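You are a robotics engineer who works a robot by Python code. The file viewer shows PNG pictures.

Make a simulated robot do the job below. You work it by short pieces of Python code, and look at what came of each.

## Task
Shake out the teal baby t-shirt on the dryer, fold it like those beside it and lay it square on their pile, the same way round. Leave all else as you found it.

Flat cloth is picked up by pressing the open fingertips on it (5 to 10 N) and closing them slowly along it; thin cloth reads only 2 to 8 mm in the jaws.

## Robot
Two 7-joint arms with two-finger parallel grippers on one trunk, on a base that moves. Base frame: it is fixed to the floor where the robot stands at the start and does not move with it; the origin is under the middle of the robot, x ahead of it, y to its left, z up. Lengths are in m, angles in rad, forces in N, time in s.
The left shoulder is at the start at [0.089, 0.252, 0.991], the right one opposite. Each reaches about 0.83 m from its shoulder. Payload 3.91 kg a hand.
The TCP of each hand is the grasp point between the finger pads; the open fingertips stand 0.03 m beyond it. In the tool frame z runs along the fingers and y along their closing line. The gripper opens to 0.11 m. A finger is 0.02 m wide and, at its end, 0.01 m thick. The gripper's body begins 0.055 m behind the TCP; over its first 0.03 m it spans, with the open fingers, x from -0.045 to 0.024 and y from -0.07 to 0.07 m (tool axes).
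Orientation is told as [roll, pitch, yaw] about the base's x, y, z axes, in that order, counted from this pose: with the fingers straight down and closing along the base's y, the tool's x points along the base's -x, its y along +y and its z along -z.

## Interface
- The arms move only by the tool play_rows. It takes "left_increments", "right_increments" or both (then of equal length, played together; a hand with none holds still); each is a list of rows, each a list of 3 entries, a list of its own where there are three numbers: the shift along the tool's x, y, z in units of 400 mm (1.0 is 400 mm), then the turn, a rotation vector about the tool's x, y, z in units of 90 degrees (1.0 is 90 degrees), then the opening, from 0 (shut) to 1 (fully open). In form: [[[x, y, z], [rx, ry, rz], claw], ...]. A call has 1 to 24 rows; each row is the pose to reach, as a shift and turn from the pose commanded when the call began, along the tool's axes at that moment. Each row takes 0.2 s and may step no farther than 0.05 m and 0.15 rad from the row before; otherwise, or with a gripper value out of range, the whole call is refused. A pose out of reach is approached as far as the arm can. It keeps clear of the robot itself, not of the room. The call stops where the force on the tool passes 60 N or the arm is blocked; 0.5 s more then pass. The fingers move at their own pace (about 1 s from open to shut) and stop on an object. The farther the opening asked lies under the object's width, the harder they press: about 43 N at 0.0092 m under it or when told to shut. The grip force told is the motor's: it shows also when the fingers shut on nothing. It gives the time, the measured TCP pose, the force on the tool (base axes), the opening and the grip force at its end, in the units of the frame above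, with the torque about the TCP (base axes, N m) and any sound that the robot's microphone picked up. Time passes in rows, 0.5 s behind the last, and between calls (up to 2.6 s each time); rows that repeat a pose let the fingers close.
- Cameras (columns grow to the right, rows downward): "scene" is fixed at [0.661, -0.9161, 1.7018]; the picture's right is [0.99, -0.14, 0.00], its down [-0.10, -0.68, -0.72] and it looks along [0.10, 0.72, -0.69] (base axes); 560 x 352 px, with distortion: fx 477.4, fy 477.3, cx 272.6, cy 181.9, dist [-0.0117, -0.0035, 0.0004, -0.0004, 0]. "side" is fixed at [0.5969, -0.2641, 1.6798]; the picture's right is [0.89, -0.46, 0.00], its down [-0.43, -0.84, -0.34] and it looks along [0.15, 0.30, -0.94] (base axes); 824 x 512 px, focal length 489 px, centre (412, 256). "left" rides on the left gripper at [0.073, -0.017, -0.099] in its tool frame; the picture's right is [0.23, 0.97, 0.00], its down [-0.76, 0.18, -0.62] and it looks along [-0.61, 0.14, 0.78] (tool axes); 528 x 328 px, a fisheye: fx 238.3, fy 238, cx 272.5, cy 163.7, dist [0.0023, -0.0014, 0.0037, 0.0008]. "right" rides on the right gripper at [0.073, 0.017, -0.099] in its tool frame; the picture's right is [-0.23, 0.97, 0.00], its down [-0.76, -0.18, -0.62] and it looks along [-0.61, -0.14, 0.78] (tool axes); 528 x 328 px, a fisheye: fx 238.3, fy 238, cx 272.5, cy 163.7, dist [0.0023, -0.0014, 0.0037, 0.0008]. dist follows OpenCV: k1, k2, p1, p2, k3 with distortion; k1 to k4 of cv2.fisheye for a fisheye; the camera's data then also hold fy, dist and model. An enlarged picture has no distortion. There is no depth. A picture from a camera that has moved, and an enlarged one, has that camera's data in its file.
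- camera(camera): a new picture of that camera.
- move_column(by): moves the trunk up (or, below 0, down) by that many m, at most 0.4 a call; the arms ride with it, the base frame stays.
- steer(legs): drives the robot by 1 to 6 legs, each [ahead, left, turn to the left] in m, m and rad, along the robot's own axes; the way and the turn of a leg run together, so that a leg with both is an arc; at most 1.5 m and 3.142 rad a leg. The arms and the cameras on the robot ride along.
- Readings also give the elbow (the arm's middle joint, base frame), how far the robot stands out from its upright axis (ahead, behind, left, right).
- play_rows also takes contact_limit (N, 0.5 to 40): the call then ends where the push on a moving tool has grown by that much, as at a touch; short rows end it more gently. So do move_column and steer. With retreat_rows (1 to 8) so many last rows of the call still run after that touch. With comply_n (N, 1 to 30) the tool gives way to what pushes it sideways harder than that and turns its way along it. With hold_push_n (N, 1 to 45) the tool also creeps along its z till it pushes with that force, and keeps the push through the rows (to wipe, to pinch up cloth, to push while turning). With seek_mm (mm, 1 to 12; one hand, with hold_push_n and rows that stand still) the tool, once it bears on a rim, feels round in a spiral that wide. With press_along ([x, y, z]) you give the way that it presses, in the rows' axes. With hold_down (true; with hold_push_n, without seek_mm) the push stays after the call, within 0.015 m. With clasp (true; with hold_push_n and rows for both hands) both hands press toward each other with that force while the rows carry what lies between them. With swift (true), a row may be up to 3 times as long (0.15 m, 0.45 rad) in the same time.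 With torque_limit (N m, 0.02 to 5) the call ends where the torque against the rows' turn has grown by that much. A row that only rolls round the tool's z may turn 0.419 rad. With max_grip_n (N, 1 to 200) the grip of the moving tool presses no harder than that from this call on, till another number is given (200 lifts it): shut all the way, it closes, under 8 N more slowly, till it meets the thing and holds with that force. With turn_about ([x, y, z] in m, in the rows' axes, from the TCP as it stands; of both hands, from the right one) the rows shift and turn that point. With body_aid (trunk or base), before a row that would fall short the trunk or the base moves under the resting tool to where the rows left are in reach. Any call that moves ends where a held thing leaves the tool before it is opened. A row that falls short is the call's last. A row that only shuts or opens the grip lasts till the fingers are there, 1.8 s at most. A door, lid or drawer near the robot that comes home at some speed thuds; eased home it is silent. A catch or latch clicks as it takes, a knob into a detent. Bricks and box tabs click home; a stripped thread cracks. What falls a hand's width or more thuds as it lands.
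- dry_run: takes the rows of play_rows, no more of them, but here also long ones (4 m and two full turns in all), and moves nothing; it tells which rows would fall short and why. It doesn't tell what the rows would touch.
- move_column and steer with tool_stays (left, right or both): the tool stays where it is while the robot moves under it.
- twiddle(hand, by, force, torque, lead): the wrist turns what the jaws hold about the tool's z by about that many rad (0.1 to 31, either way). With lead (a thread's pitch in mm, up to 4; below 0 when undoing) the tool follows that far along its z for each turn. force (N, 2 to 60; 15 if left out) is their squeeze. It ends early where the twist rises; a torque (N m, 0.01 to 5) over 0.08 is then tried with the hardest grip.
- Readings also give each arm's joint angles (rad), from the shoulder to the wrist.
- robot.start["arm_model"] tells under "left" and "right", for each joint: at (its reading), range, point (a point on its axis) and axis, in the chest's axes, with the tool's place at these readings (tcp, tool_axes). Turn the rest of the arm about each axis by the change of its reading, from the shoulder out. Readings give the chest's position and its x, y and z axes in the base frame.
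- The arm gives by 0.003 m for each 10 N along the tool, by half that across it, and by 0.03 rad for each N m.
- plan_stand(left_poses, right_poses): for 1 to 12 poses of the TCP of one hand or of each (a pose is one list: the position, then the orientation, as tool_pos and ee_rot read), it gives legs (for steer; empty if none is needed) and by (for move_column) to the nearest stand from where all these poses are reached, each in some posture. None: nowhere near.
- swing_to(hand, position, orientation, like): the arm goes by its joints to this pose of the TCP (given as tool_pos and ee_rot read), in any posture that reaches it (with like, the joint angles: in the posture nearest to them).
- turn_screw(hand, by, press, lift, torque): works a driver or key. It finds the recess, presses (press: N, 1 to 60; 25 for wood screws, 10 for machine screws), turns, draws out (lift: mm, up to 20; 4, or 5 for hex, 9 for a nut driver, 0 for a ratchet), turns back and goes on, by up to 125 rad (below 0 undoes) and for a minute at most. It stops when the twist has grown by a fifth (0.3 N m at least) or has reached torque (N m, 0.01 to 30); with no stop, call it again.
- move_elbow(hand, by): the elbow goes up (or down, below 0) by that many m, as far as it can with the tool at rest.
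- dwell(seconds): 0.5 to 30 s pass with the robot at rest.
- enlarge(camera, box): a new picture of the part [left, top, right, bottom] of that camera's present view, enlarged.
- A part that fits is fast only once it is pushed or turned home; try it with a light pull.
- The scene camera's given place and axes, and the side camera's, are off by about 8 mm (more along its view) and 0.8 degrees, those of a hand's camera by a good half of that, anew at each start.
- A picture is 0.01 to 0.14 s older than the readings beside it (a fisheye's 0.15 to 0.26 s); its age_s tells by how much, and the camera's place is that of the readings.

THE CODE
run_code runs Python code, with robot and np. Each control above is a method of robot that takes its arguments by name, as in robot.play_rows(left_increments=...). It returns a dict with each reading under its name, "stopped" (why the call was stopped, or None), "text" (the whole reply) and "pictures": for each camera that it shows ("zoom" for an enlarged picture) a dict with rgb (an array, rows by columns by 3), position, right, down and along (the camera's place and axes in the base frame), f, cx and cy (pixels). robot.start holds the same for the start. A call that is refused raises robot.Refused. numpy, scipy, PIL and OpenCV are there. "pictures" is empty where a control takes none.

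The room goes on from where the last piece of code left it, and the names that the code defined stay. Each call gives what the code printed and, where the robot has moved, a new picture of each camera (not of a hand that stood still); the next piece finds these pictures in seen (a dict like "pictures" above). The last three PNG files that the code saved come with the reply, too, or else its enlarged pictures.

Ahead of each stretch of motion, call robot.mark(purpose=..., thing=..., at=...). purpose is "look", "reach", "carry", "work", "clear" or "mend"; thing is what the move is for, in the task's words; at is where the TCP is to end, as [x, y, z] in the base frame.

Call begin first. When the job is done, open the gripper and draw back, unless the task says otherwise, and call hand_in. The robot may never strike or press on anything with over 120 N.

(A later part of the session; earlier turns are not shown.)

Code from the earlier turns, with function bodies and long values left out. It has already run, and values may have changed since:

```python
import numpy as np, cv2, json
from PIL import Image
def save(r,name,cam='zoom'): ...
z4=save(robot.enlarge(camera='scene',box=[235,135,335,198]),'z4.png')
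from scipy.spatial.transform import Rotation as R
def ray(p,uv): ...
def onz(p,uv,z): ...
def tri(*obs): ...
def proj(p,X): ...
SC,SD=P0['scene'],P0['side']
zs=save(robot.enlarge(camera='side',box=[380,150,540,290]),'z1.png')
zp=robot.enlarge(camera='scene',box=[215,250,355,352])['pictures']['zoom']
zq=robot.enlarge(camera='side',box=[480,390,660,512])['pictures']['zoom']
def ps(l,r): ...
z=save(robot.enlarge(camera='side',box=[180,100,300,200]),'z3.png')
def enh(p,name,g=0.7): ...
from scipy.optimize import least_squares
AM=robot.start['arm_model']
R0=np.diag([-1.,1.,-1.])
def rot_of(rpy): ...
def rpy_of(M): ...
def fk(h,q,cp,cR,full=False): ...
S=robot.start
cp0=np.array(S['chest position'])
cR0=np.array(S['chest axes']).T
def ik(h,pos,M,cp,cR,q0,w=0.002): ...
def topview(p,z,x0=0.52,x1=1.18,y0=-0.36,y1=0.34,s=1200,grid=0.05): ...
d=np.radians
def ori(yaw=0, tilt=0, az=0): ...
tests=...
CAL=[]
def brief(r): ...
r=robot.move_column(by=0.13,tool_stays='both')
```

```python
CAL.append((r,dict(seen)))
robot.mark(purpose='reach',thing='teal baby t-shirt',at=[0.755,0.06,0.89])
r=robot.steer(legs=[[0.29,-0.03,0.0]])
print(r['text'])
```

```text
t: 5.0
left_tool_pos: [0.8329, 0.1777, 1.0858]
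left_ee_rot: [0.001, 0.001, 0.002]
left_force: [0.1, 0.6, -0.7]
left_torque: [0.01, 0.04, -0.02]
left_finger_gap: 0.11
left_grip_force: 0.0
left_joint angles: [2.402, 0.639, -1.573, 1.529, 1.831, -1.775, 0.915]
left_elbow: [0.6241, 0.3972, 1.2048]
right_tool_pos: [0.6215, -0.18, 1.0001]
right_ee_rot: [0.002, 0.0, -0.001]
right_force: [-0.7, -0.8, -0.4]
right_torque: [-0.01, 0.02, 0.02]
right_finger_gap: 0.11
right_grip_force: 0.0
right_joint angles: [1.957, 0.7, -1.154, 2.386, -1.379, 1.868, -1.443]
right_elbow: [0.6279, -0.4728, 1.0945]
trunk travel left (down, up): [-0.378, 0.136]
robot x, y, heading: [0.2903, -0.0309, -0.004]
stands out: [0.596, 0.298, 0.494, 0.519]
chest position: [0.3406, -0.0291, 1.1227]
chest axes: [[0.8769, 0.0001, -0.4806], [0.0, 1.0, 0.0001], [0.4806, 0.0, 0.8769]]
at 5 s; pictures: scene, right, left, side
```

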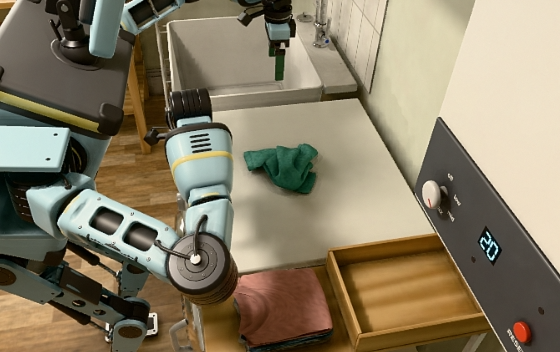

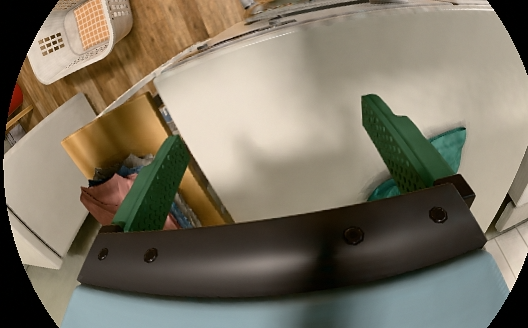

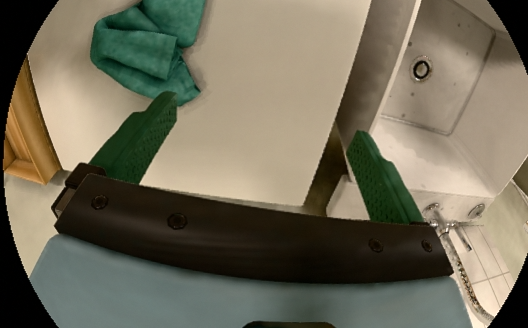

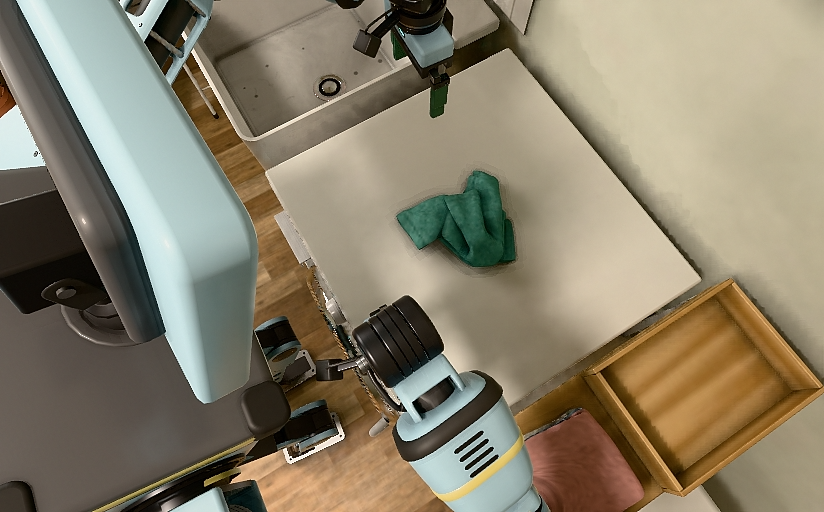

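```python
CAL.append((r,dict(seen)))
r2=r; V2=dict(seen)
def zoom(cam,box,name=None,g=None):
    p=robot.enlarge(camera=cam,box=[int(b) for b in box])['pictures']['zoom']
    if name:
        if g: enh(p,name,g)
        else: save(p,name)
    return p
zl2=zoom('left',[80,0,220,115],'z1.png',0.7)
zs2=zoom('side',[395,55,485,125],'z2.png',0.7)
zc2=zoom('scene',[245,35,315,90],'z3.png',0.7)
print({a:b for a,b in zl2.items() if a!='rgb'})
def tippts(rr,h):
    p=np.array(rr[h+'_tool_pos']);M=rot_of(rr[h+'_ee_rot']);g=rr[h+'_finger_gap']/2
    return np.array([p+M@np.array([sx*0.01,sy*(g+o),0.03]) for sy in(-1,1) for o in (0,0.01) for sx in(1,-1)])
T=tippts(r2,'left');print(T);print(proj(zs2,T));print(proj(zc2,T))
```

```text
{'position': array([0.7587, 0.1606, 1.1849]), 'right': array([-0.2275,  0.9738,  0.0003]), 'down': array([0.762 , 0.1778, 0.6228]), 'along': array([ 0.6064,  0.1419, -0.7824]), 'f': 475.1, 'cx': 635.9, 'cy': 584.7, 'age_s': 0.231}
[[0.823  0.1227 1.0558]
 [0.843  0.1228 1.0557]
 [0.823  0.1127 1.0557]
 [0.843  0.1128 1.0557]
 [0.8228 0.2327 1.0559]
 [0.8428 0.2327 1.0558]
 [0.8227 0.2427 1.0559]
 [0.8427 0.2427 1.0559]]
[[327.5112 444.8147]
 [412.8228 407.5145]
 [350.2736 481.4202]
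 [435.8339 443.8159]
 [ 88.7351  60.8247]
 [171.3906  26.6401]
 [ 68.0308  27.5289]
 [150.4519  -6.3919]]
[[261.9067 281.808 ]
 [311.4486 277.9528]
 [265.746  295.2126]
 [315.5757 291.311 ]
 [222.4922 144.1946]
 [269.0738 140.8008]
 [219.1468 132.5144]
 [265.4767 129.1583]]
at 5 s; pictures: z1.png, z2.png, z3.png
```

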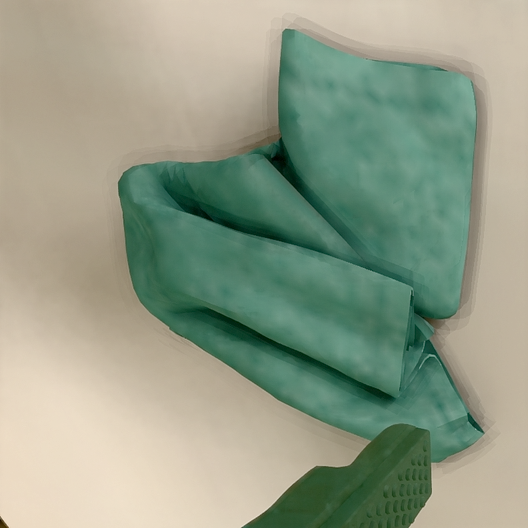

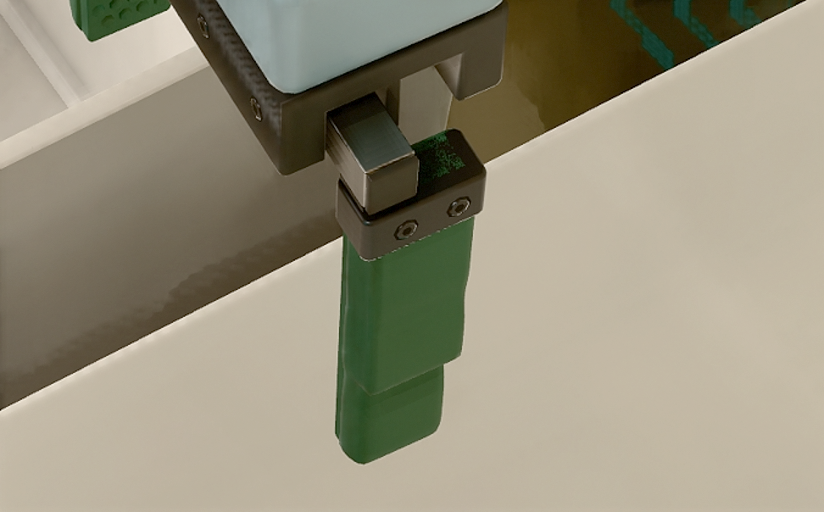

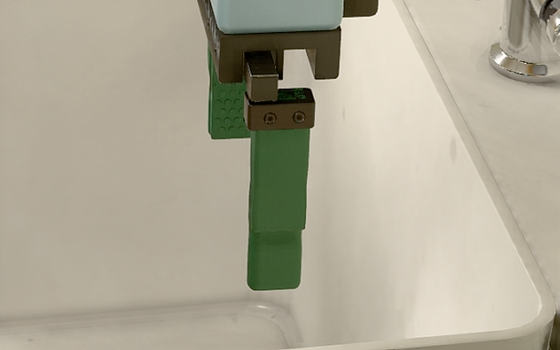

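```python
COR={'scene':np.zeros(6),'side':np.zeros(6),'left':np.zeros(6),'right':np.zeros(6)}
def cor(p,cam,c=None):
    c=COR[cam] if c is None else c
    A=np.stack([p['right'],p['down'],p['along']],1)
    u,_,vt=np.linalg.svd(A);A=u@vt
    A2=A@R.from_rotvec(c[3:]).as_matrix()
    q=dict(p);q['position']=np.array(p['position'])+A@c[:3];q['right'],q['down'],q['along']=A2.T
    return q
KN=[] # cam,p,uv,X
FREE=[] # list of obs
T0=tippts(S,'left')
KN+=[('side',z,(465,412),(T0[2]+T0[3])/2)]
KN+=[('side',zs2,(398,448),(T[2]+T[3])/2),('side',zs2,(89,43),T[4])]
KN+=[('scene',zc2,(274,290),(T[2]+T[3])/2),('scene',zc2,(209,139),T[4])]
KN+=[('left',zl2,(431,430),T[0])]
FREE+=[[('scene',z4,(79,202)),('side',zs,(263,365)),('left',zl2,(286,29))],
[('scene',z4,(50,95)),('side',zs,(179,242)),('left',zl2,(471,78))],
[('scene',z4,(232,61)),('side',zs,(353,171)),('left',zl2,(413,287))],
[('scene',z4,(383,47)),('side',zs,(461,76)),('left',zl2,(484,433))],
[('scene',z4,(413,322)),('side',zs,(615,402))],
[('scene',zp,(100,148)),('side',zq,(128,407))],
[('scene',SC,(179,114)),('side',SD,(265,172))],[('scene',SC,(358,98)),('side',SD,(509,48))],[('scene',SC,(193,280)),('side',SD,(427,459))],
[('scene',SC,(199,284)),('side',SD,(440,466))]]
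ZK=[] # (index in FREE, z)
def bundle():
    cams=list(COR)
    X0=np.concatenate([tri(*[(cor(p,c),uv) for c,p,uv in o])[0] for o in FREE])
    def res(v,ret=False):
        C={c:v[6*i:6*i+6] for i,c in enumerate(cams)};X=v[24:].reshape(-1,3);out=[]
        def e(c,p,uv,Xp):
            q=cor(p,c,C[c]);dist=np.linalg.norm(Xp-q['position'])
            sig=np.hypot(0.0008,1.0*dist/p['f'])
            return (proj(q,Xp)[0]-uv)*dist/p['f']/sig
        for c,p,uv,Xp in KN: out+=list(e(c,p,uv,Xp))
        for o,Xp in zip(FREE,X):
            for c,p,uv in o: out+=list(e(c,p,uv,Xp))
        for i,zz in ZK: out.append((X[i,2]-zz)/0.001)
        n=len(out)
        for c in cams:
            k=1 if c in('scene','side') else 0.55
            out+=list(C[c]/(k*np.array([.005,.005,.009,d(.5),d(.5),d(.5)])))
        return np.array(out) if not ret else np.array(out[:n])
    s=least_squares(res,np.r_[np.concatenate([COR[c] for c in cams]),X0],loss='soft_l1',x_scale=0.01)
    for i,c in enumerate(cams): COR[c]=s.x[6*i:6*i+6]; print(c,COR[c][:3],np.degrees(COR[c][3:]))
    print(np.round(res(s.x,True),1)); return s.x[24:].reshape(-1,3)
print(bundle())
```

```text
scene [-0.0005 -0.0004 -0.0021] [-0.1157  0.5819 -1.115 ]
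side [ 0.0002 -0.001   0.0016] [-0.2643 -0.2829  0.6255]
left [0.0019 0.002  0.0098] [ 0.0534  0.1563 -0.0417]
right [-0.  0.  0.] [-0. -0.  0.]
[-0.3 -0.2  0.3 -0.7  0.1  0.6 -0.2  0.1 -0.4  0.3  0.1  0.7 -1.2 -0.6
 -0.4  1.2 -0.2  0.9  0.6  0.5  0.4 -0.8  0.2 -0.7  0.5 -0.3  0.3  0.2
  0.3 -0.5  0.7  0.  -0.5 -0.1 -0.2 -0.2  0.3 -0.1 -0.2  0.2 -0.4  0.1
  0.2 -0.2 -1.   0.1  0.4 -0.3  0.  -0.  -0.   0.   0.1 -0.  -0.1  0.1
  0.2 -0.  -0.1  0.1]
[[ 0.7414 -0.001   0.8593]
 [ 0.7369  0.079   0.8569]
 [ 0.8236  0.0593  0.8877]
 [ 0.9058  0.0919  0.862 ]
 [ 0.8845 -0.0957  0.8565]
 [ 0.6708 -0.3918  0.8993]
 [ 0.558   0.2772  0.8563]
 [ 1.1256  0.3175  0.8463]
 [ 0.591  -0.3117  0.8427]
 [ 0.6042 -0.3294  0.8515]]
at 5 s; pictures: none, as the robot has not moved
```

```python
from scipy.interpolate import PchipInterpolator, CubicSpline
from scipy.spatial.transform import RotationSpline, Slerp
ST={'r':r}
def cur(h):
    rr=ST['r']; return np.array(rr[h+'_tool_pos']),rot_of(rr[h+'_ee_rot'])
GAP={'left':0.11,'right':0.11}
def tip(h):
    p,M=cur(h); return p+0.03*M[:,2]
def tcp_of(t,M): return np.array(t,float)-0.03*M[:,2]
def traj(h,wps,n,ease=True):
    # wps: (u, tip, M or None, gap or None); smooth path of the fingertips' middle
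    p0,M0=cur(h); us=[0];ps=[tip(h)];Ms=[M0];gs=[GAP[h]]
    for u,p,M,g in wps:
        us.append(u);ps.append(ps[-1] if p is None else np.array(p,float));Ms.append(Ms[-1] if M is None else M);gs.append(gs[-1] if g is None else g)
    us=np.array(us,float);t=np.arange(1,n+1)/n
    if ease: t=0.5*t+0.5*(3*t**2-2*t**3)
    t=np.clip(t*us[-1],0,us[-1])
    P=PchipInterpolator(us,np.array(ps))(t);G=np.interp(t,us,gs)
    MM=Slerp(us,R.from_matrix(np.array(Ms)))(t).as_matrix()
    return [(tcp_of(p,M),M,g) for p,M,g in zip(P,MM,G)]
def rows_of(h,tr):
    p0,M0=cur(h)
    return [[(M0.T@(p-p0)/0.4).tolist(),(R.from_matrix(M0.T@M).as_rotvec()/(np.pi/2)).tolist(),float(np.clip(g/0.11,0,1))] for p,M,g in tr]
def steps(h,tr):
    p0,M0=cur(h);a=b=0
    for p,M,g in tr:
        a=max(a,np.linalg.norm(p-p0));b=max(b,R.from_matrix(M0.T@M).magnitude());p0,M0=p,M
    return round(a,3),round(b,3)
def kw_of(L,Rr):
    kw={}
    if L is not None: kw['left_increments']=rows_of('left',L)
    if Rr is not None: kw['right_increments']=rows_of('right',Rr)
    return kw
def dry(L=None,Rr=None):
    if L is not None: print('L steps',steps('left',L))
    if Rr is not None: print('R steps',steps('right',Rr))
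    x=robot.dry_run(**kw_of(L,Rr)); print(x['text']); return x
def play(L=None,Rr=None,quiet=False,**k):
    x=robot.play_rows(**kw_of(L,Rr),**k); ST['r']=x
    if L is not None: GAP['left']=L[-1][2]
    if Rr is not None: GAP['right']=Rr[-1][2]
    if not quiet:
        print('stopped:',x['stopped'],'t',x['t'])
        for h in('left','right'):
            print(h,'tip',np.round(tip(h),4),'rpy',np.round(np.degrees(x[h+'_ee_rot']),1),'F',x[h+'_force'],'gap',x[h+'_finger_gap'],'grip',x[h+'_grip_force'],'q',np.round(x[h+'_joint angles'],2))
        ex=[l for l in x['text'].split('\n') if not l.startswith(('left_','right_','t:','trunk','robot x','stands','chest'))]
        if ex: print(ex)
    return x
ML=ori(0,25,180); MR=ori(-25,0,0)
L=traj('left',[(0.6,(0.77,0.075,0.96),None,None),(1,(0.759,0.0475,0.895),ML,0.045)],12)
L=traj('left',[(0.6,(0.775,0.075,0.96),ori(0,18,180),0.06),(1,(0.759,0.0475,0.895),ML,0.045)],12)
Rr=traj('right',[(0.7,(0.85,-0.085,0.955),ori(-20),0.055),(1,(0.893,-0.05,0.915),MR,0.045)],12)
x=dry(L,Rr)
```

```text
L steps (np.float64(0.026), 0.054)
R steps (np.float64(0.037), 0.052)
every row is in reach
at 5 s; pictures: scene, side
```

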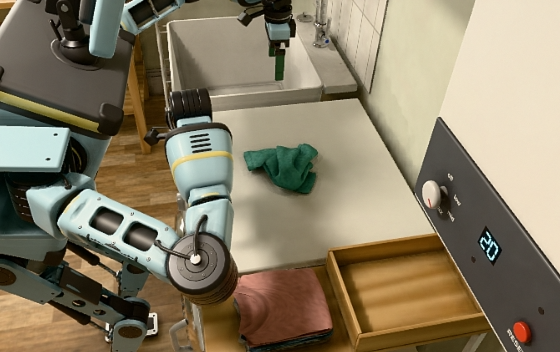

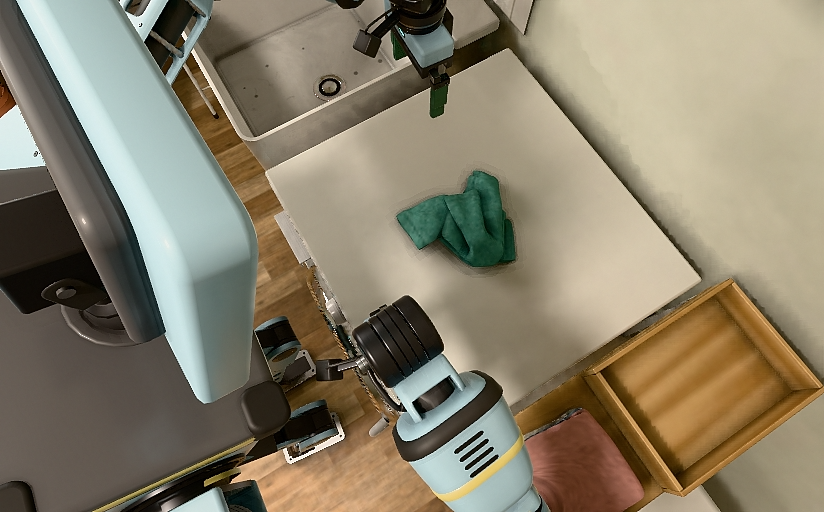

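```python
robot.mark(purpose='reach',thing='sleeves of the teal baby t-shirt',at=[0.746,0.0475,0.886])
r=play(L,Rr)
```

```text
stopped: None t 7.8
left tip [0.7577 0.0478 0.8945] rpy [  0.1 -24.9  -0.1] F [0.3, 0.1, -0.4] gap 0.0451 grip 0.1 q [ 2.2   0.48 -1.77  2.16  1.15 -1.45  1.73]
right tip [ 0.8928 -0.0513  0.9145] rpy [ -0.1  -0.3 -25. ] F [0.6, -0.6, 0.9] gap 0.0457 grip 0.1 q [ 2.05  0.1  -1.46  1.06 -1.64  1.66 -1.75]
["left joints allow a turn about the tool's z of: [5.061, -1.571]", "right joints allow a turn about the tool's z of: [4.712, -1.222]"]
at 8 s; pictures: scene, right, left, side
```

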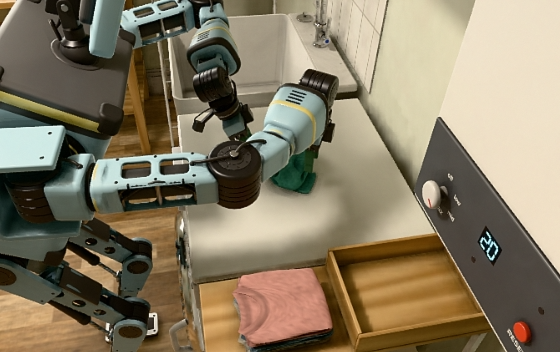

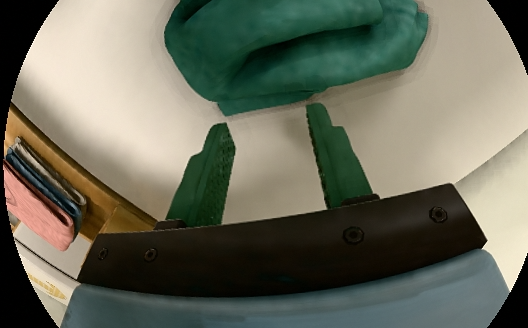

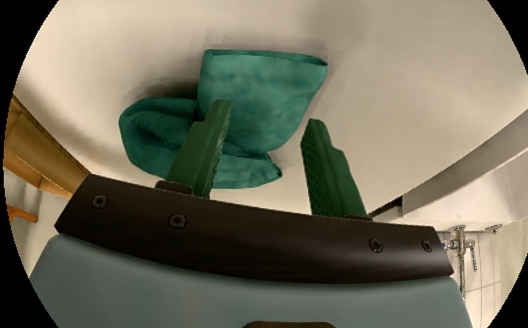

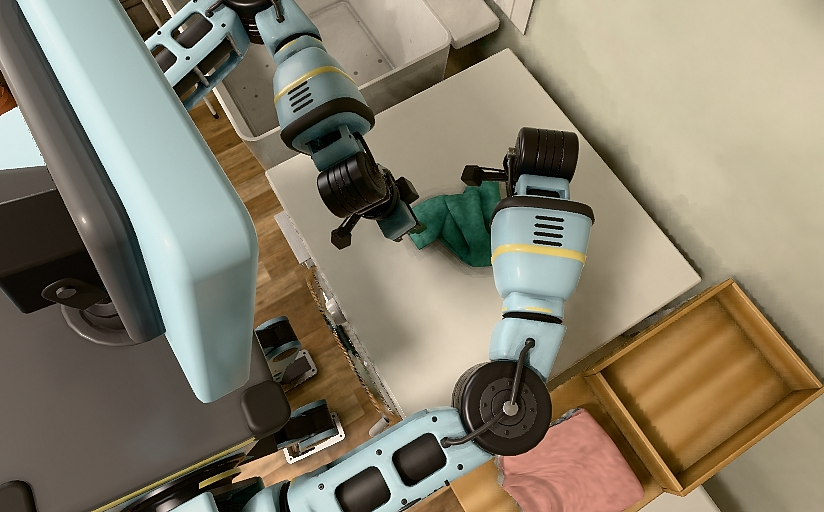

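```python
V3=dict(seen); r3=r
def draw_tips(p,cam,tipc,M,gap,name,g=0.6,extra=()):
    a=np.asarray(p['rgb']).astype(float)/255; im=np.ascontiguousarray((255*a**g).astype(np.uint8))
    q=cor(p,cam)
    for sy in(-1,1):
        c=np.array([np.array(tipc)+M@np.array([sx*0.01,sy*(gap/2+o),0]) for sx,o in[(1,0),(1,.01),(-1,.01),(-1,0)]])
        cv2.polylines(im,[np.round(proj(q,c)).astype(np.int32)],True,(255,0,0),1)
    for X in extra: cv2.circle(im,tuple(int(v) for v in np.round(proj(q,X)[0])),3,(255,255,0),1)
    Image.fromarray(im).save(name)
zr3=zoom('right',[170,20,400,160]); zl3=zoom('left',[170,30,360,190])
draw_tips(zr3,'right',(0.891,-0.049,0.856),MR,0.045,'z1.png',extra=[(0.8845,-0.0957,0.8565),(0.9058,0.0919,0.862)])
draw_tips(zl3,'left',(0.759,0.0475,0.86),ML,0.045,'z2.png',extra=[(0.7414,-0.001,0.8593),(0.7369,0.079,0.8569)])
zr3b=zoom('right',[0,120,110,270],'z3.png',0.7)
```

```text
at 8 s; pictures: z1.png, z2.png, z3.png
```

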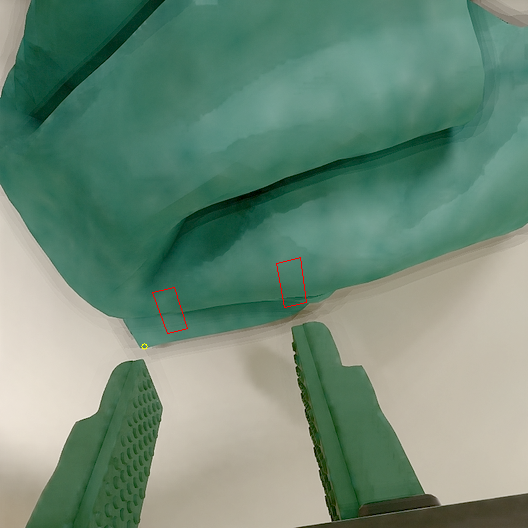

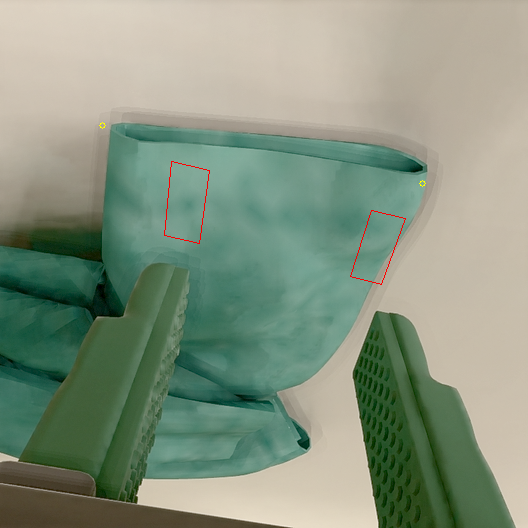

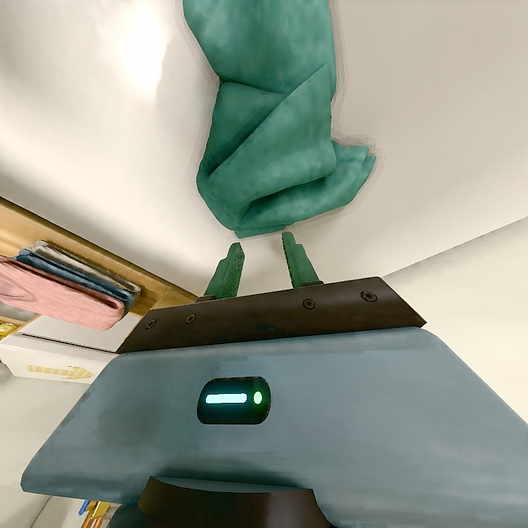

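```python
for uv in [(180,308),(230,302),(280,298)]:
    X=onz(cor(zr3,'right'),uv,0.885); print(X, (X[:2]-np.array([0.8845,-0.0957]))@np.array([-0.91,0.42]))
print(onz(cor(zr3,'right'),(300,318),0.857),onz(cor(zr3,'right'),(141,348),0.857))
robot.mark(purpose='reach',thing='sleeves of the teal baby t-shirt',at=[0.746,0.045,0.886])
L=traj('left',[(1,(0.757,0.045,0.868),ML,0.045)],4)
Rr=traj('right',[(0.5,(0.896,-0.051,0.89),MR,0.045),(1,(0.894,-0.050,0.864),MR,0.045)],4)
r=play(L,Rr)
def still(h,gaps):
    p,M=cur(h); return [(p,M,g) for g in gaps]
r=play(still('left',[0.045]*6),still('right',[0.045]*6),hold_push_n=7)
```

```text
[ 0.8739 -0.0595  0.885 ] 0.024864202764476255
[ 0.8837 -0.0431  0.885 ] 0.02278252677865591
[ 0.894  -0.0274  0.885 ] 0.01998187789909636
[ 0.918  -0.0296  0.857 ] [ 0.8841 -0.0972  0.857 ]
stopped: None t 9.0
left tip [0.7568 0.0454 0.8701] rpy [  0.1 -24.9  -0.1] F [-0.1, -0.4, -0.3] gap 0.0451 grip 0.0 q [ 2.16  0.46 -1.82  2.15  1.09 -1.42  1.76]
right tip [ 0.8947 -0.0489  0.8654] rpy [  0.1   0.4 -25. ] F [0.3, -0.4, 0.6] gap 0.0457 grip 0.1 q [ 1.98  0.09 -1.5   1.03 -1.68  1.58 -1.77]
["left joints allow a turn about the tool's z of: [5.061, -1.745]", "right joints allow a turn about the tool's z of: [4.712, -1.222]"]
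stopped: None t 10.5
left tip [0.7619 0.0453 0.8568] rpy [  0.  -24.9   0. ] F [-0.7, 0.1, 2.6] gap 0.0451 grip 0.1 q [ 2.14  0.46 -1.83  2.12  1.06 -1.4   1.75]
right tip [ 0.8934 -0.0492  0.8558] rpy [  0.6   0.3 -24.9] F [0.0, -0.5, 5.8] gap 0.0457 grip 0.2 q [ 1.96  0.09 -1.5   1.03 -1.69  1.56 -1.77]
["left joints allow a turn about the tool's z of: [5.061, -1.745]", "right joints allow a turn about the tool's z of: [4.712, -1.222]"]
at 10 s; pictures: scene, right, left, side
```

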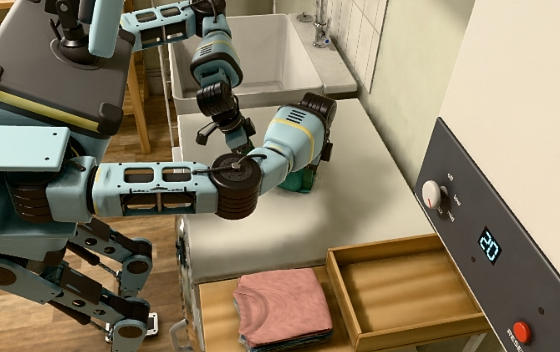

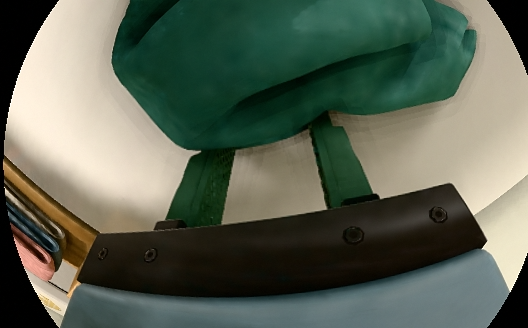

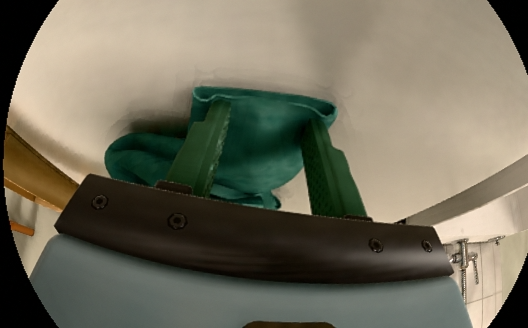

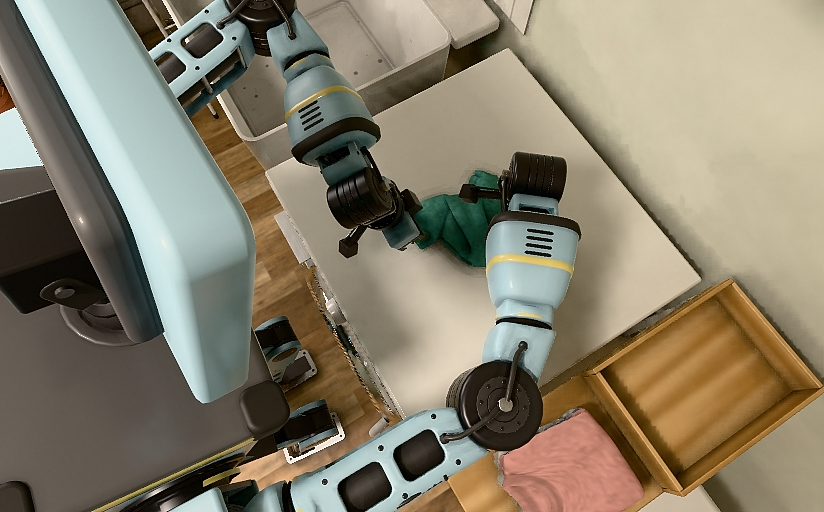

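```python
robot.mark(purpose='work',thing='sleeves of the teal baby t-shirt',at=cur('left')[0].tolist())
gs=[0.045]+list(np.linspace(0.04,0,8))+[0]
r=play(still('left',gs),still('right',gs),hold_push_n=7)
zl=zoom('left',[190,50,350,190],'z1.png',0.6); zr=zoom('right',[190,50,350,190],'z2.png',0.6)
```

```text
stopped: None t 13.7
left tip [0.7645 0.0441 0.857 ] rpy [ -0.7 -25.4   0.2] F [-0.6, -0.5, 9.6] gap 0.0033 grip 42.5 q [ 2.13  0.47 -1.83  2.12  1.04 -1.4   1.75]
right tip [ 0.893  -0.0492  0.855 ] rpy [  0.3   0.2 -25. ] F [0.7, 0.8, 6.5] gap 0.0031 grip 42.7 q [ 1.96  0.09 -1.5   1.03 -1.69  1.56 -1.77]
["left joints allow a turn about the tool's z of: [5.061, -1.745]", "right joints allow a turn about the tool's z of: [4.712, -1.222]"]
at 14 s; pictures: scene, right, left, side, z1.png, z2.png
```

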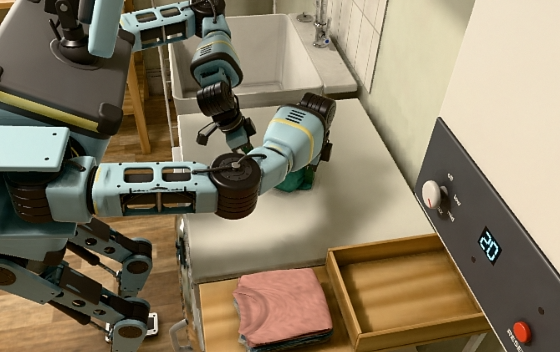

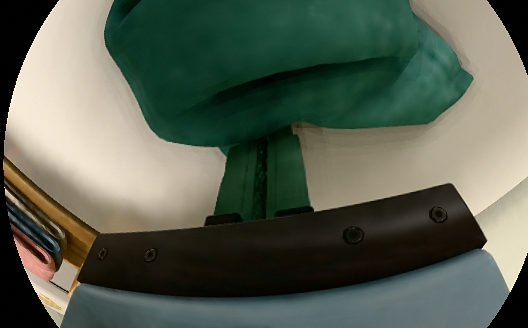

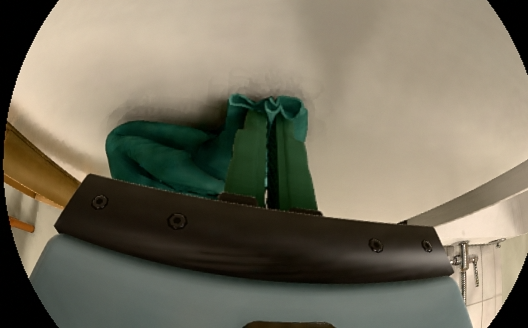

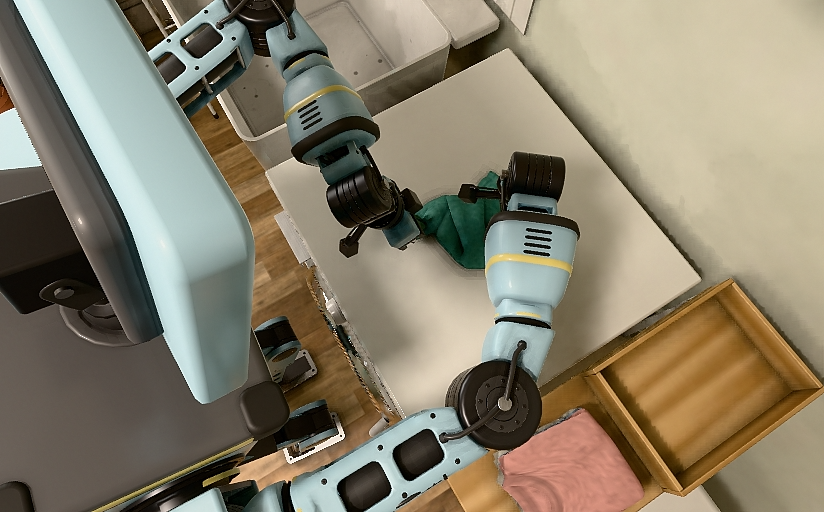

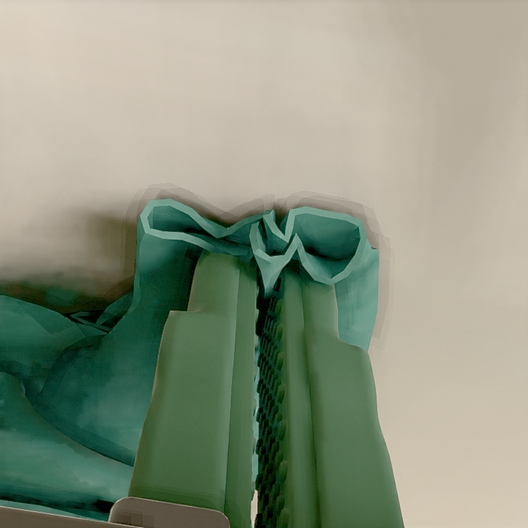

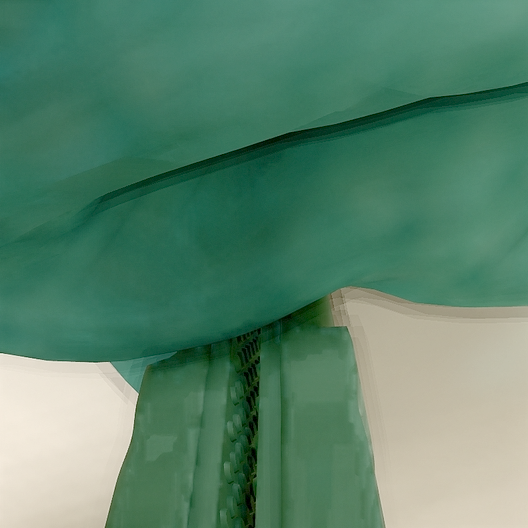

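```python
HL=ori(-90,42,135); HR=ori(-90,42,225)
L=traj('left',[(0.25,(0.755,0.06,0.92),ori(-15,25,175),0),(0.6,(0.76,0.09,1.07),ori(-55,33,150),0),(1,(0.78,0.105,1.20),HL,0)],18)
Rr=traj('right',[(0.25,(0.905,-0.07,0.92),ori(-35,5,230),0),(0.6,(0.86,-0.12,1.07),ori(-62,22,230),0),(1,(0.78,-0.145,1.20),HR,0)],18)
print([round(float(np.linalg.norm((a[0]+.03*a[1][:,2])-(b[0]+.03*b[1][:,2]))),3) for a,b in zip(L,Rr)])
x=dry(L,Rr)
if 'every row is in reach' in x['text']:
    robot.mark(purpose='work',thing='teal baby t-shirt (lift and spread)',at=L[-1][0].tolist())
    r=play(L,Rr)
```

```text
[0.165, 0.173, 0.181, 0.189, 0.197, 0.204, 0.21, 0.218, 0.225, 0.231, 0.234, 0.238, 0.241, 0.243, 0.246, 0.247, 0.249, 0.25]
L steps (np.float64(0.033), 0.137)
R steps (np.float64(0.037), 0.11)
every row is in reach
stopped: None t 18.4
left tip [0.7817 0.1008 1.1957] rpy [ 32.1 -27.8 -98.2] F [-0.1, 0.5, -1.1] gap 0.0032 grip 43.5 q [ 2.57  0.88 -1.37  1.97  1.82 -1.29 -0.35]
right tip [ 0.7816 -0.1447  1.1977] rpy [ 32.4  28.1 -81.5] F [1.0, 0.3, -0.7] gap 0.0028 grip 43.3 q [ 2.29  0.76 -1.01  1.96 -1.48  1.51 -0.28]
["left joints allow a turn about the tool's z of: [2.618, -3.316]", "right joints allow a turn about the tool's z of: [3.316, -2.618]"]
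at 19 s; pictures: scene, right, left, side
```

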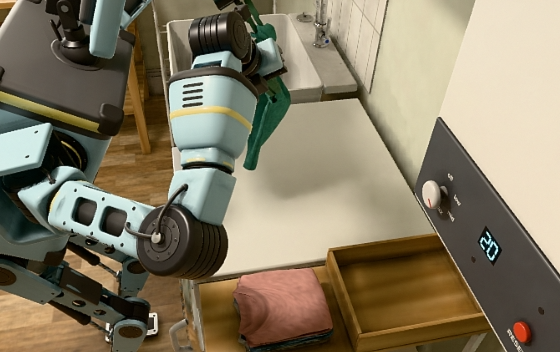

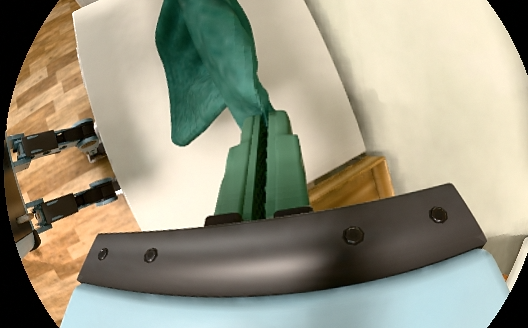

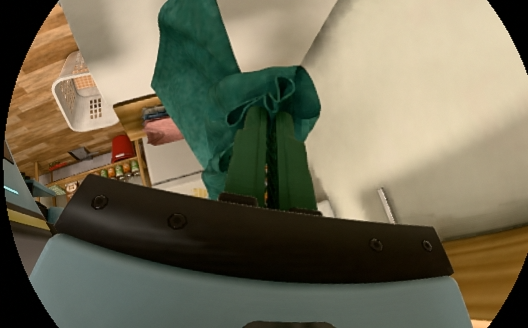

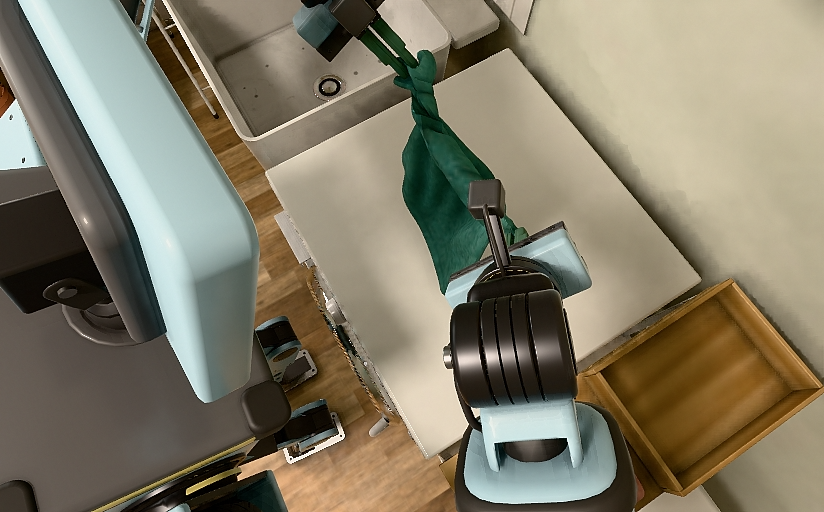

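```python
V4=dict(seen); r4=r
za=zoom('side',[350,30,560,310],'z1.png',0.55)
zb=zoom('scene',[215,30,335,180],'z2.png',0.55)
zc=zoom('right',[130,0,330,160],'z3.png',0.55)
```

```text
at 22 s; pictures: z1.png, z2.png, z3.png
```

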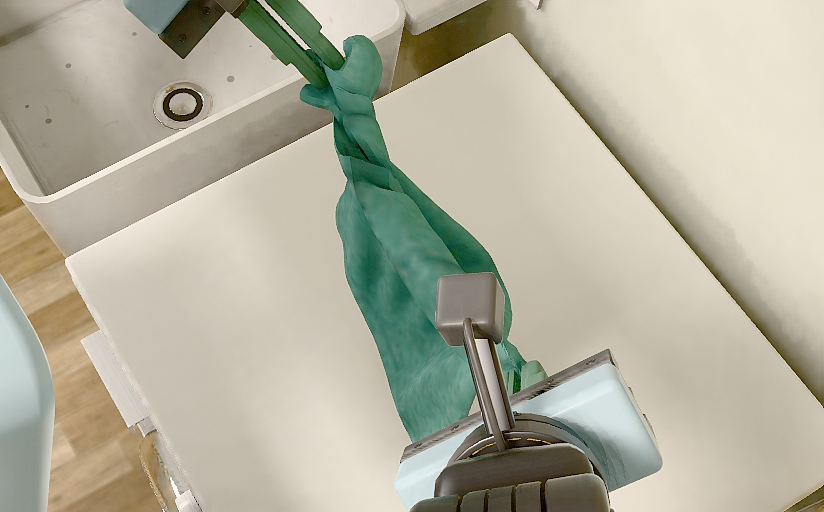

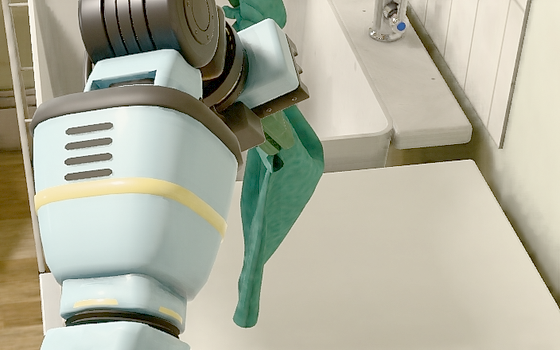

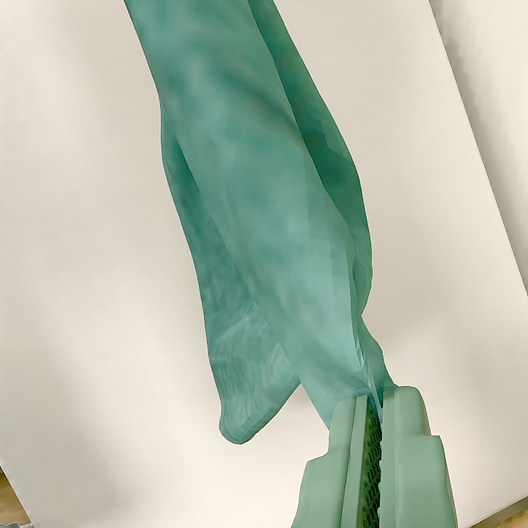

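```python
zd=zoom('side',[365,40,505,160],'z1.png',0.55)
ze=zoom('left',[130,0,340,210],'z2.png',0.55)
zf=zoom('right',[0,0,528,328],'z3.png',0.55)
```

```text
at 22 s; pictures: z1.png, z2.png, z3.png
```

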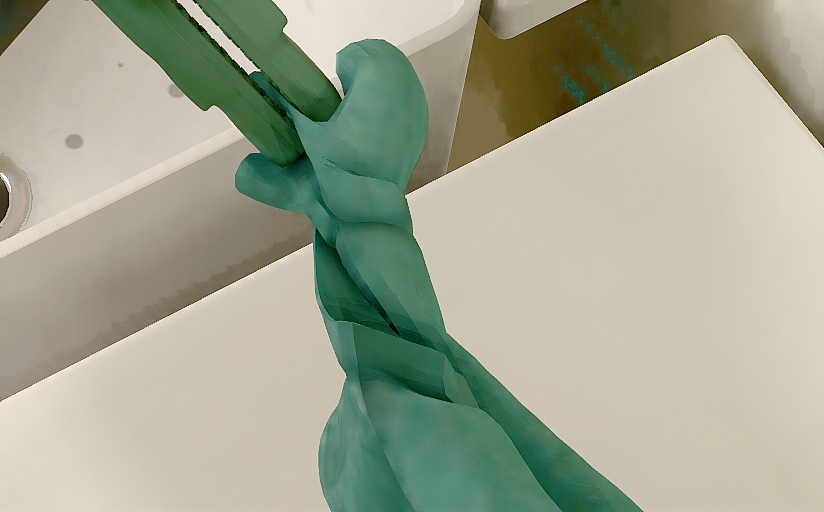

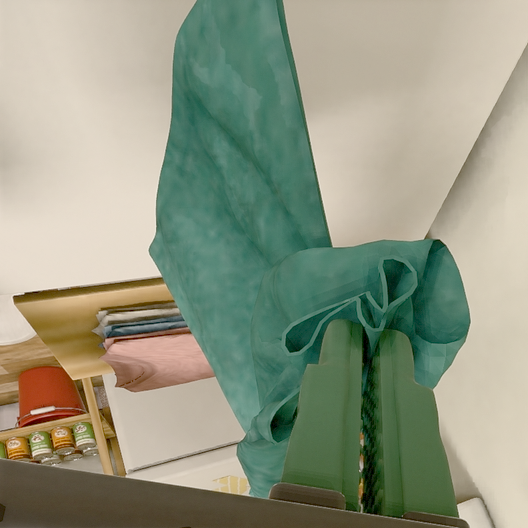

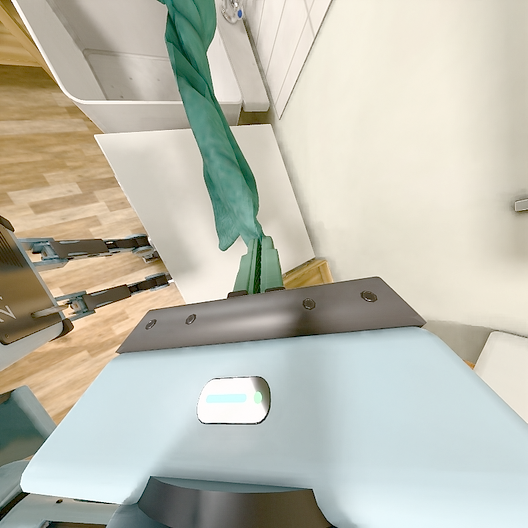

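```python
V4b={c:robot.camera(camera=c)['pictures'][c] for c in ('scene','side','left','right')}
print('low corner',tri((cor(zb,'scene'),(243,326)),(cor(zc,'right'),(235,443))))
print('c2',tri((cor(zb,'scene'),(323,152)),(cor(za,'side'),(492,258))))
print('c3',tri((cor(ze,'left'),(150,250)),(cor(zc,'right'),(235,443))))
print('c4',tri((cor(V4b['left'],'left'),(165,0)),(cor(zc,'right'),(162,130))))
print('c5',tri((cor(za,'side'),(337,212)),(cor(zc,'right'),(162,130))))
zg=zoom('left',[100,0,300,120],'z1.png',0.5)
zh=zoom('right',[150,0,290,150],'z2.png',0.5)
zi=zoom('side',[390,110,540,300],'z3.png',0.5)
print(V4b['left']['position'],V4b['right']['position'])
```

```text
low corner (array([ 0.7524, -0.1212,  0.9719]), [0.0029967719789108405, 0.0029967719789108374])
c2 (array([ 0.8431, -0.0305,  1.1063]), [6.688895705661263e-05, 6.688895705651344e-05])
c3 (array([ 0.7486, -0.1205,  0.9623]), [0.0013948240915436486, 0.0013948240915436698])
c4 (array([0.7575, 0.07  , 1.0127]), [0.015990201529230794, 0.015990201529230856])
c5 (array([0.7892, 0.1136, 0.9735]), [0.016572063202035484, 0.016572063202035556])
[0.7142 0.2239 1.2509] [ 0.7266 -0.144   1.335 ]
at 22 s; pictures: z1.png, z2.png, z3.png
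```

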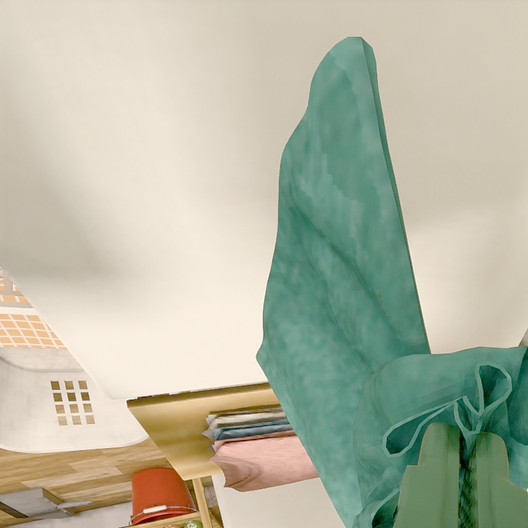

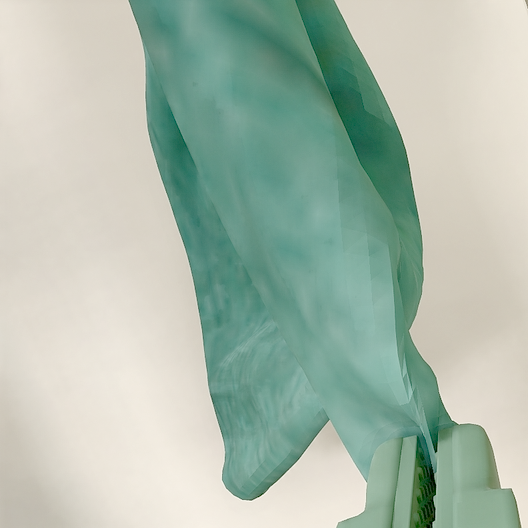

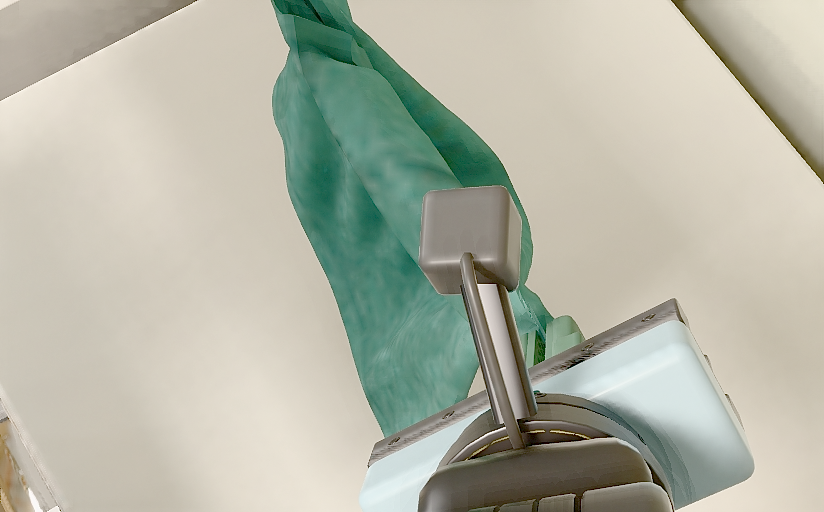

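```python
def show_ray(p,cam,o,dv,ts,im,col):
    uv=proj(cor(p,cam),o+np.outer(ts,dv))
    for t,u in zip(ts,uv):
        if abs(u).max()<3000:
            cv2.circle(im,(int(u[0]),int(u[1])),2,col,-1)
            if abs(round(t*20)-t*20)<1e-6: cv2.putText(im,'%.2f'%t,(int(u[0])+3,int(u[1])),0,0.35,col,1)
def br(p,g=0.55): return np.ascontiguousarray((255*(np.asarray(p['rgb'])/255.)**g).astype(np.uint8))
ims=[br(za),br(zb),br(zh)]
for uv,col in [((355,38),(255,0,0)),((283,150),(0,0,255)),((428,345),(255,0,255))]:
    o,dv=ray(cor(zg,'left'),uv); ts=np.arange(0.15,0.46,0.0125)
    print(uv,[np.round(o+t*dv,3) for t in (0.2,0.3,0.4)])
    for im,p,c in zip(ims,(za,zb,zh),('side','scene','right')): show_ray(p,c,o,dv,ts,im,col)
for i,im in enumerate(ims): Image.fromarray(im).save('z%d.png'%(i+1))
```

```text
(355, 38) [array([0.778, 0.143, 1.074]), array([0.807, 0.107, 0.985]), array([0.837, 0.071, 0.897])]
(283, 150) [array([0.754, 0.115, 1.082]), array([0.771, 0.065, 0.997]), array([0.788, 0.015, 0.912])]
(428, 345) [array([0.799, 0.076, 1.131]), array([0.839, 0.007, 1.071]), array([ 0.879, -0.062,  1.011])]
at 22 s; pictures: z1.png, z2.png, z3.png
```

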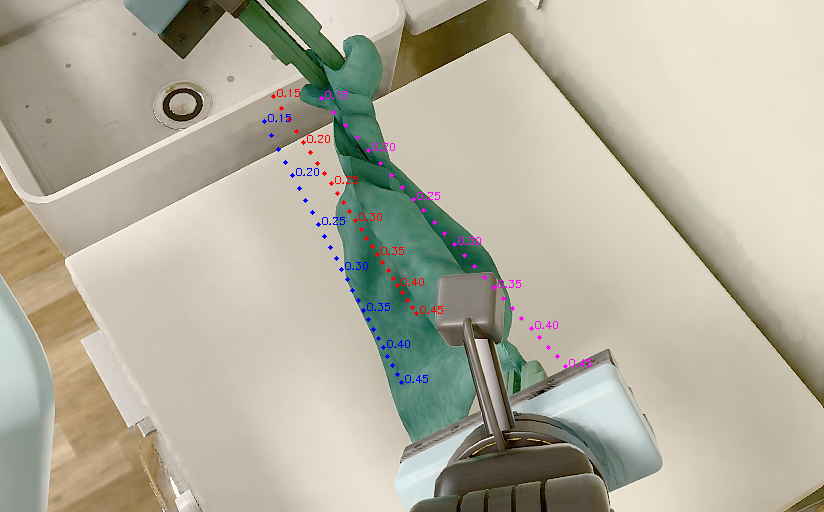

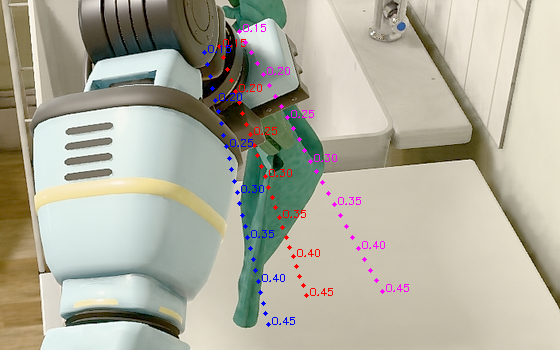

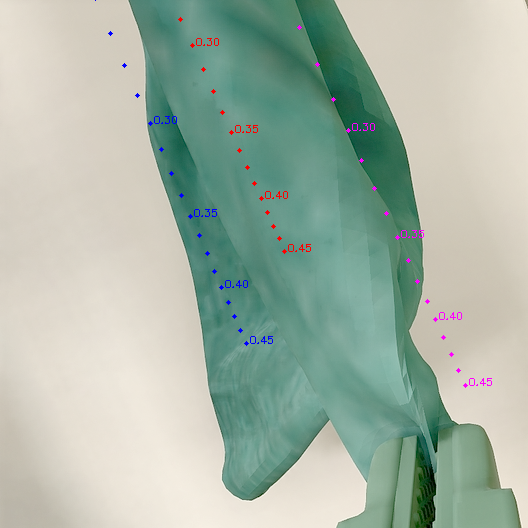

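```python
def cl(p,name,lo=2,hi=98):
    a=np.asarray(p['rgb']).astype(float); m=(a[...,1]>a[...,0]*1.25)
    g=a[...,1]; l,h=np.percentile(g[m],[lo,hi]); o=np.clip((g-l*0.8)/(h*1.1-l*0.8),0,1)*255
    out=np.stack([o*0.8,o,o*0.9],-1); out[~m]=a[~m]*0.5+np.array([100,40,40])
    Image.fromarray(np.clip(out,0,255).astype(np.uint8)).save(name)
zj=zoom('left',[150,0,250,80]); cl(zj,'z1.png')
zk=zoom('right',[160,70,250,155]); cl(zk,'z2.png')
zm=zoom('scene',[235,70,305,175]); cl(zm,'z3.png')
```

```text
at 22 s; pictures: z1.png, z2.png, z3.png
```

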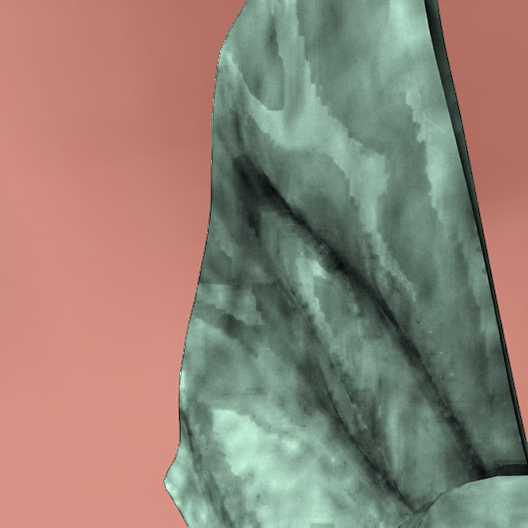

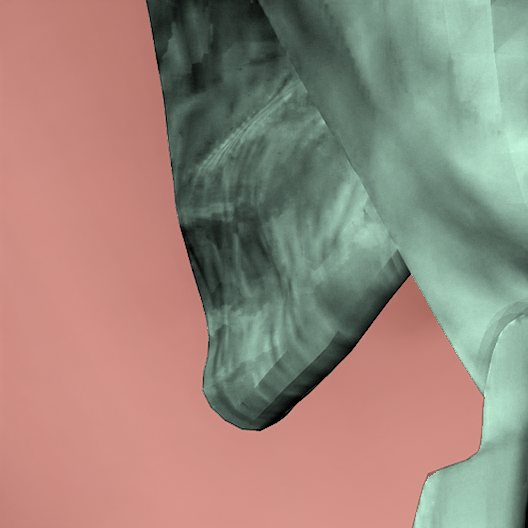

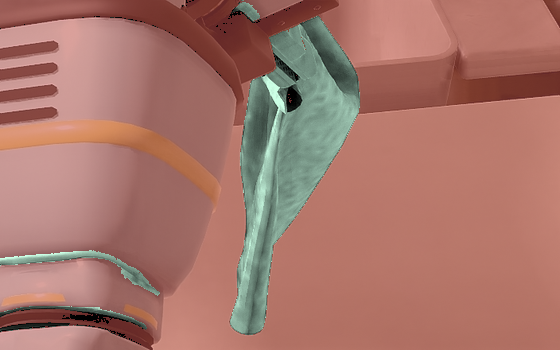

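```python
zn=zoom('side',[385,90,495,200]); cl(zn,'z1.png')
zo=zoom('side',[420,180,545,295]); cl(zo,'z2.png')
cl(zf,'z3.png')
```

```text
at 22 s; pictures: z1.png, z2.png, z3.png
```

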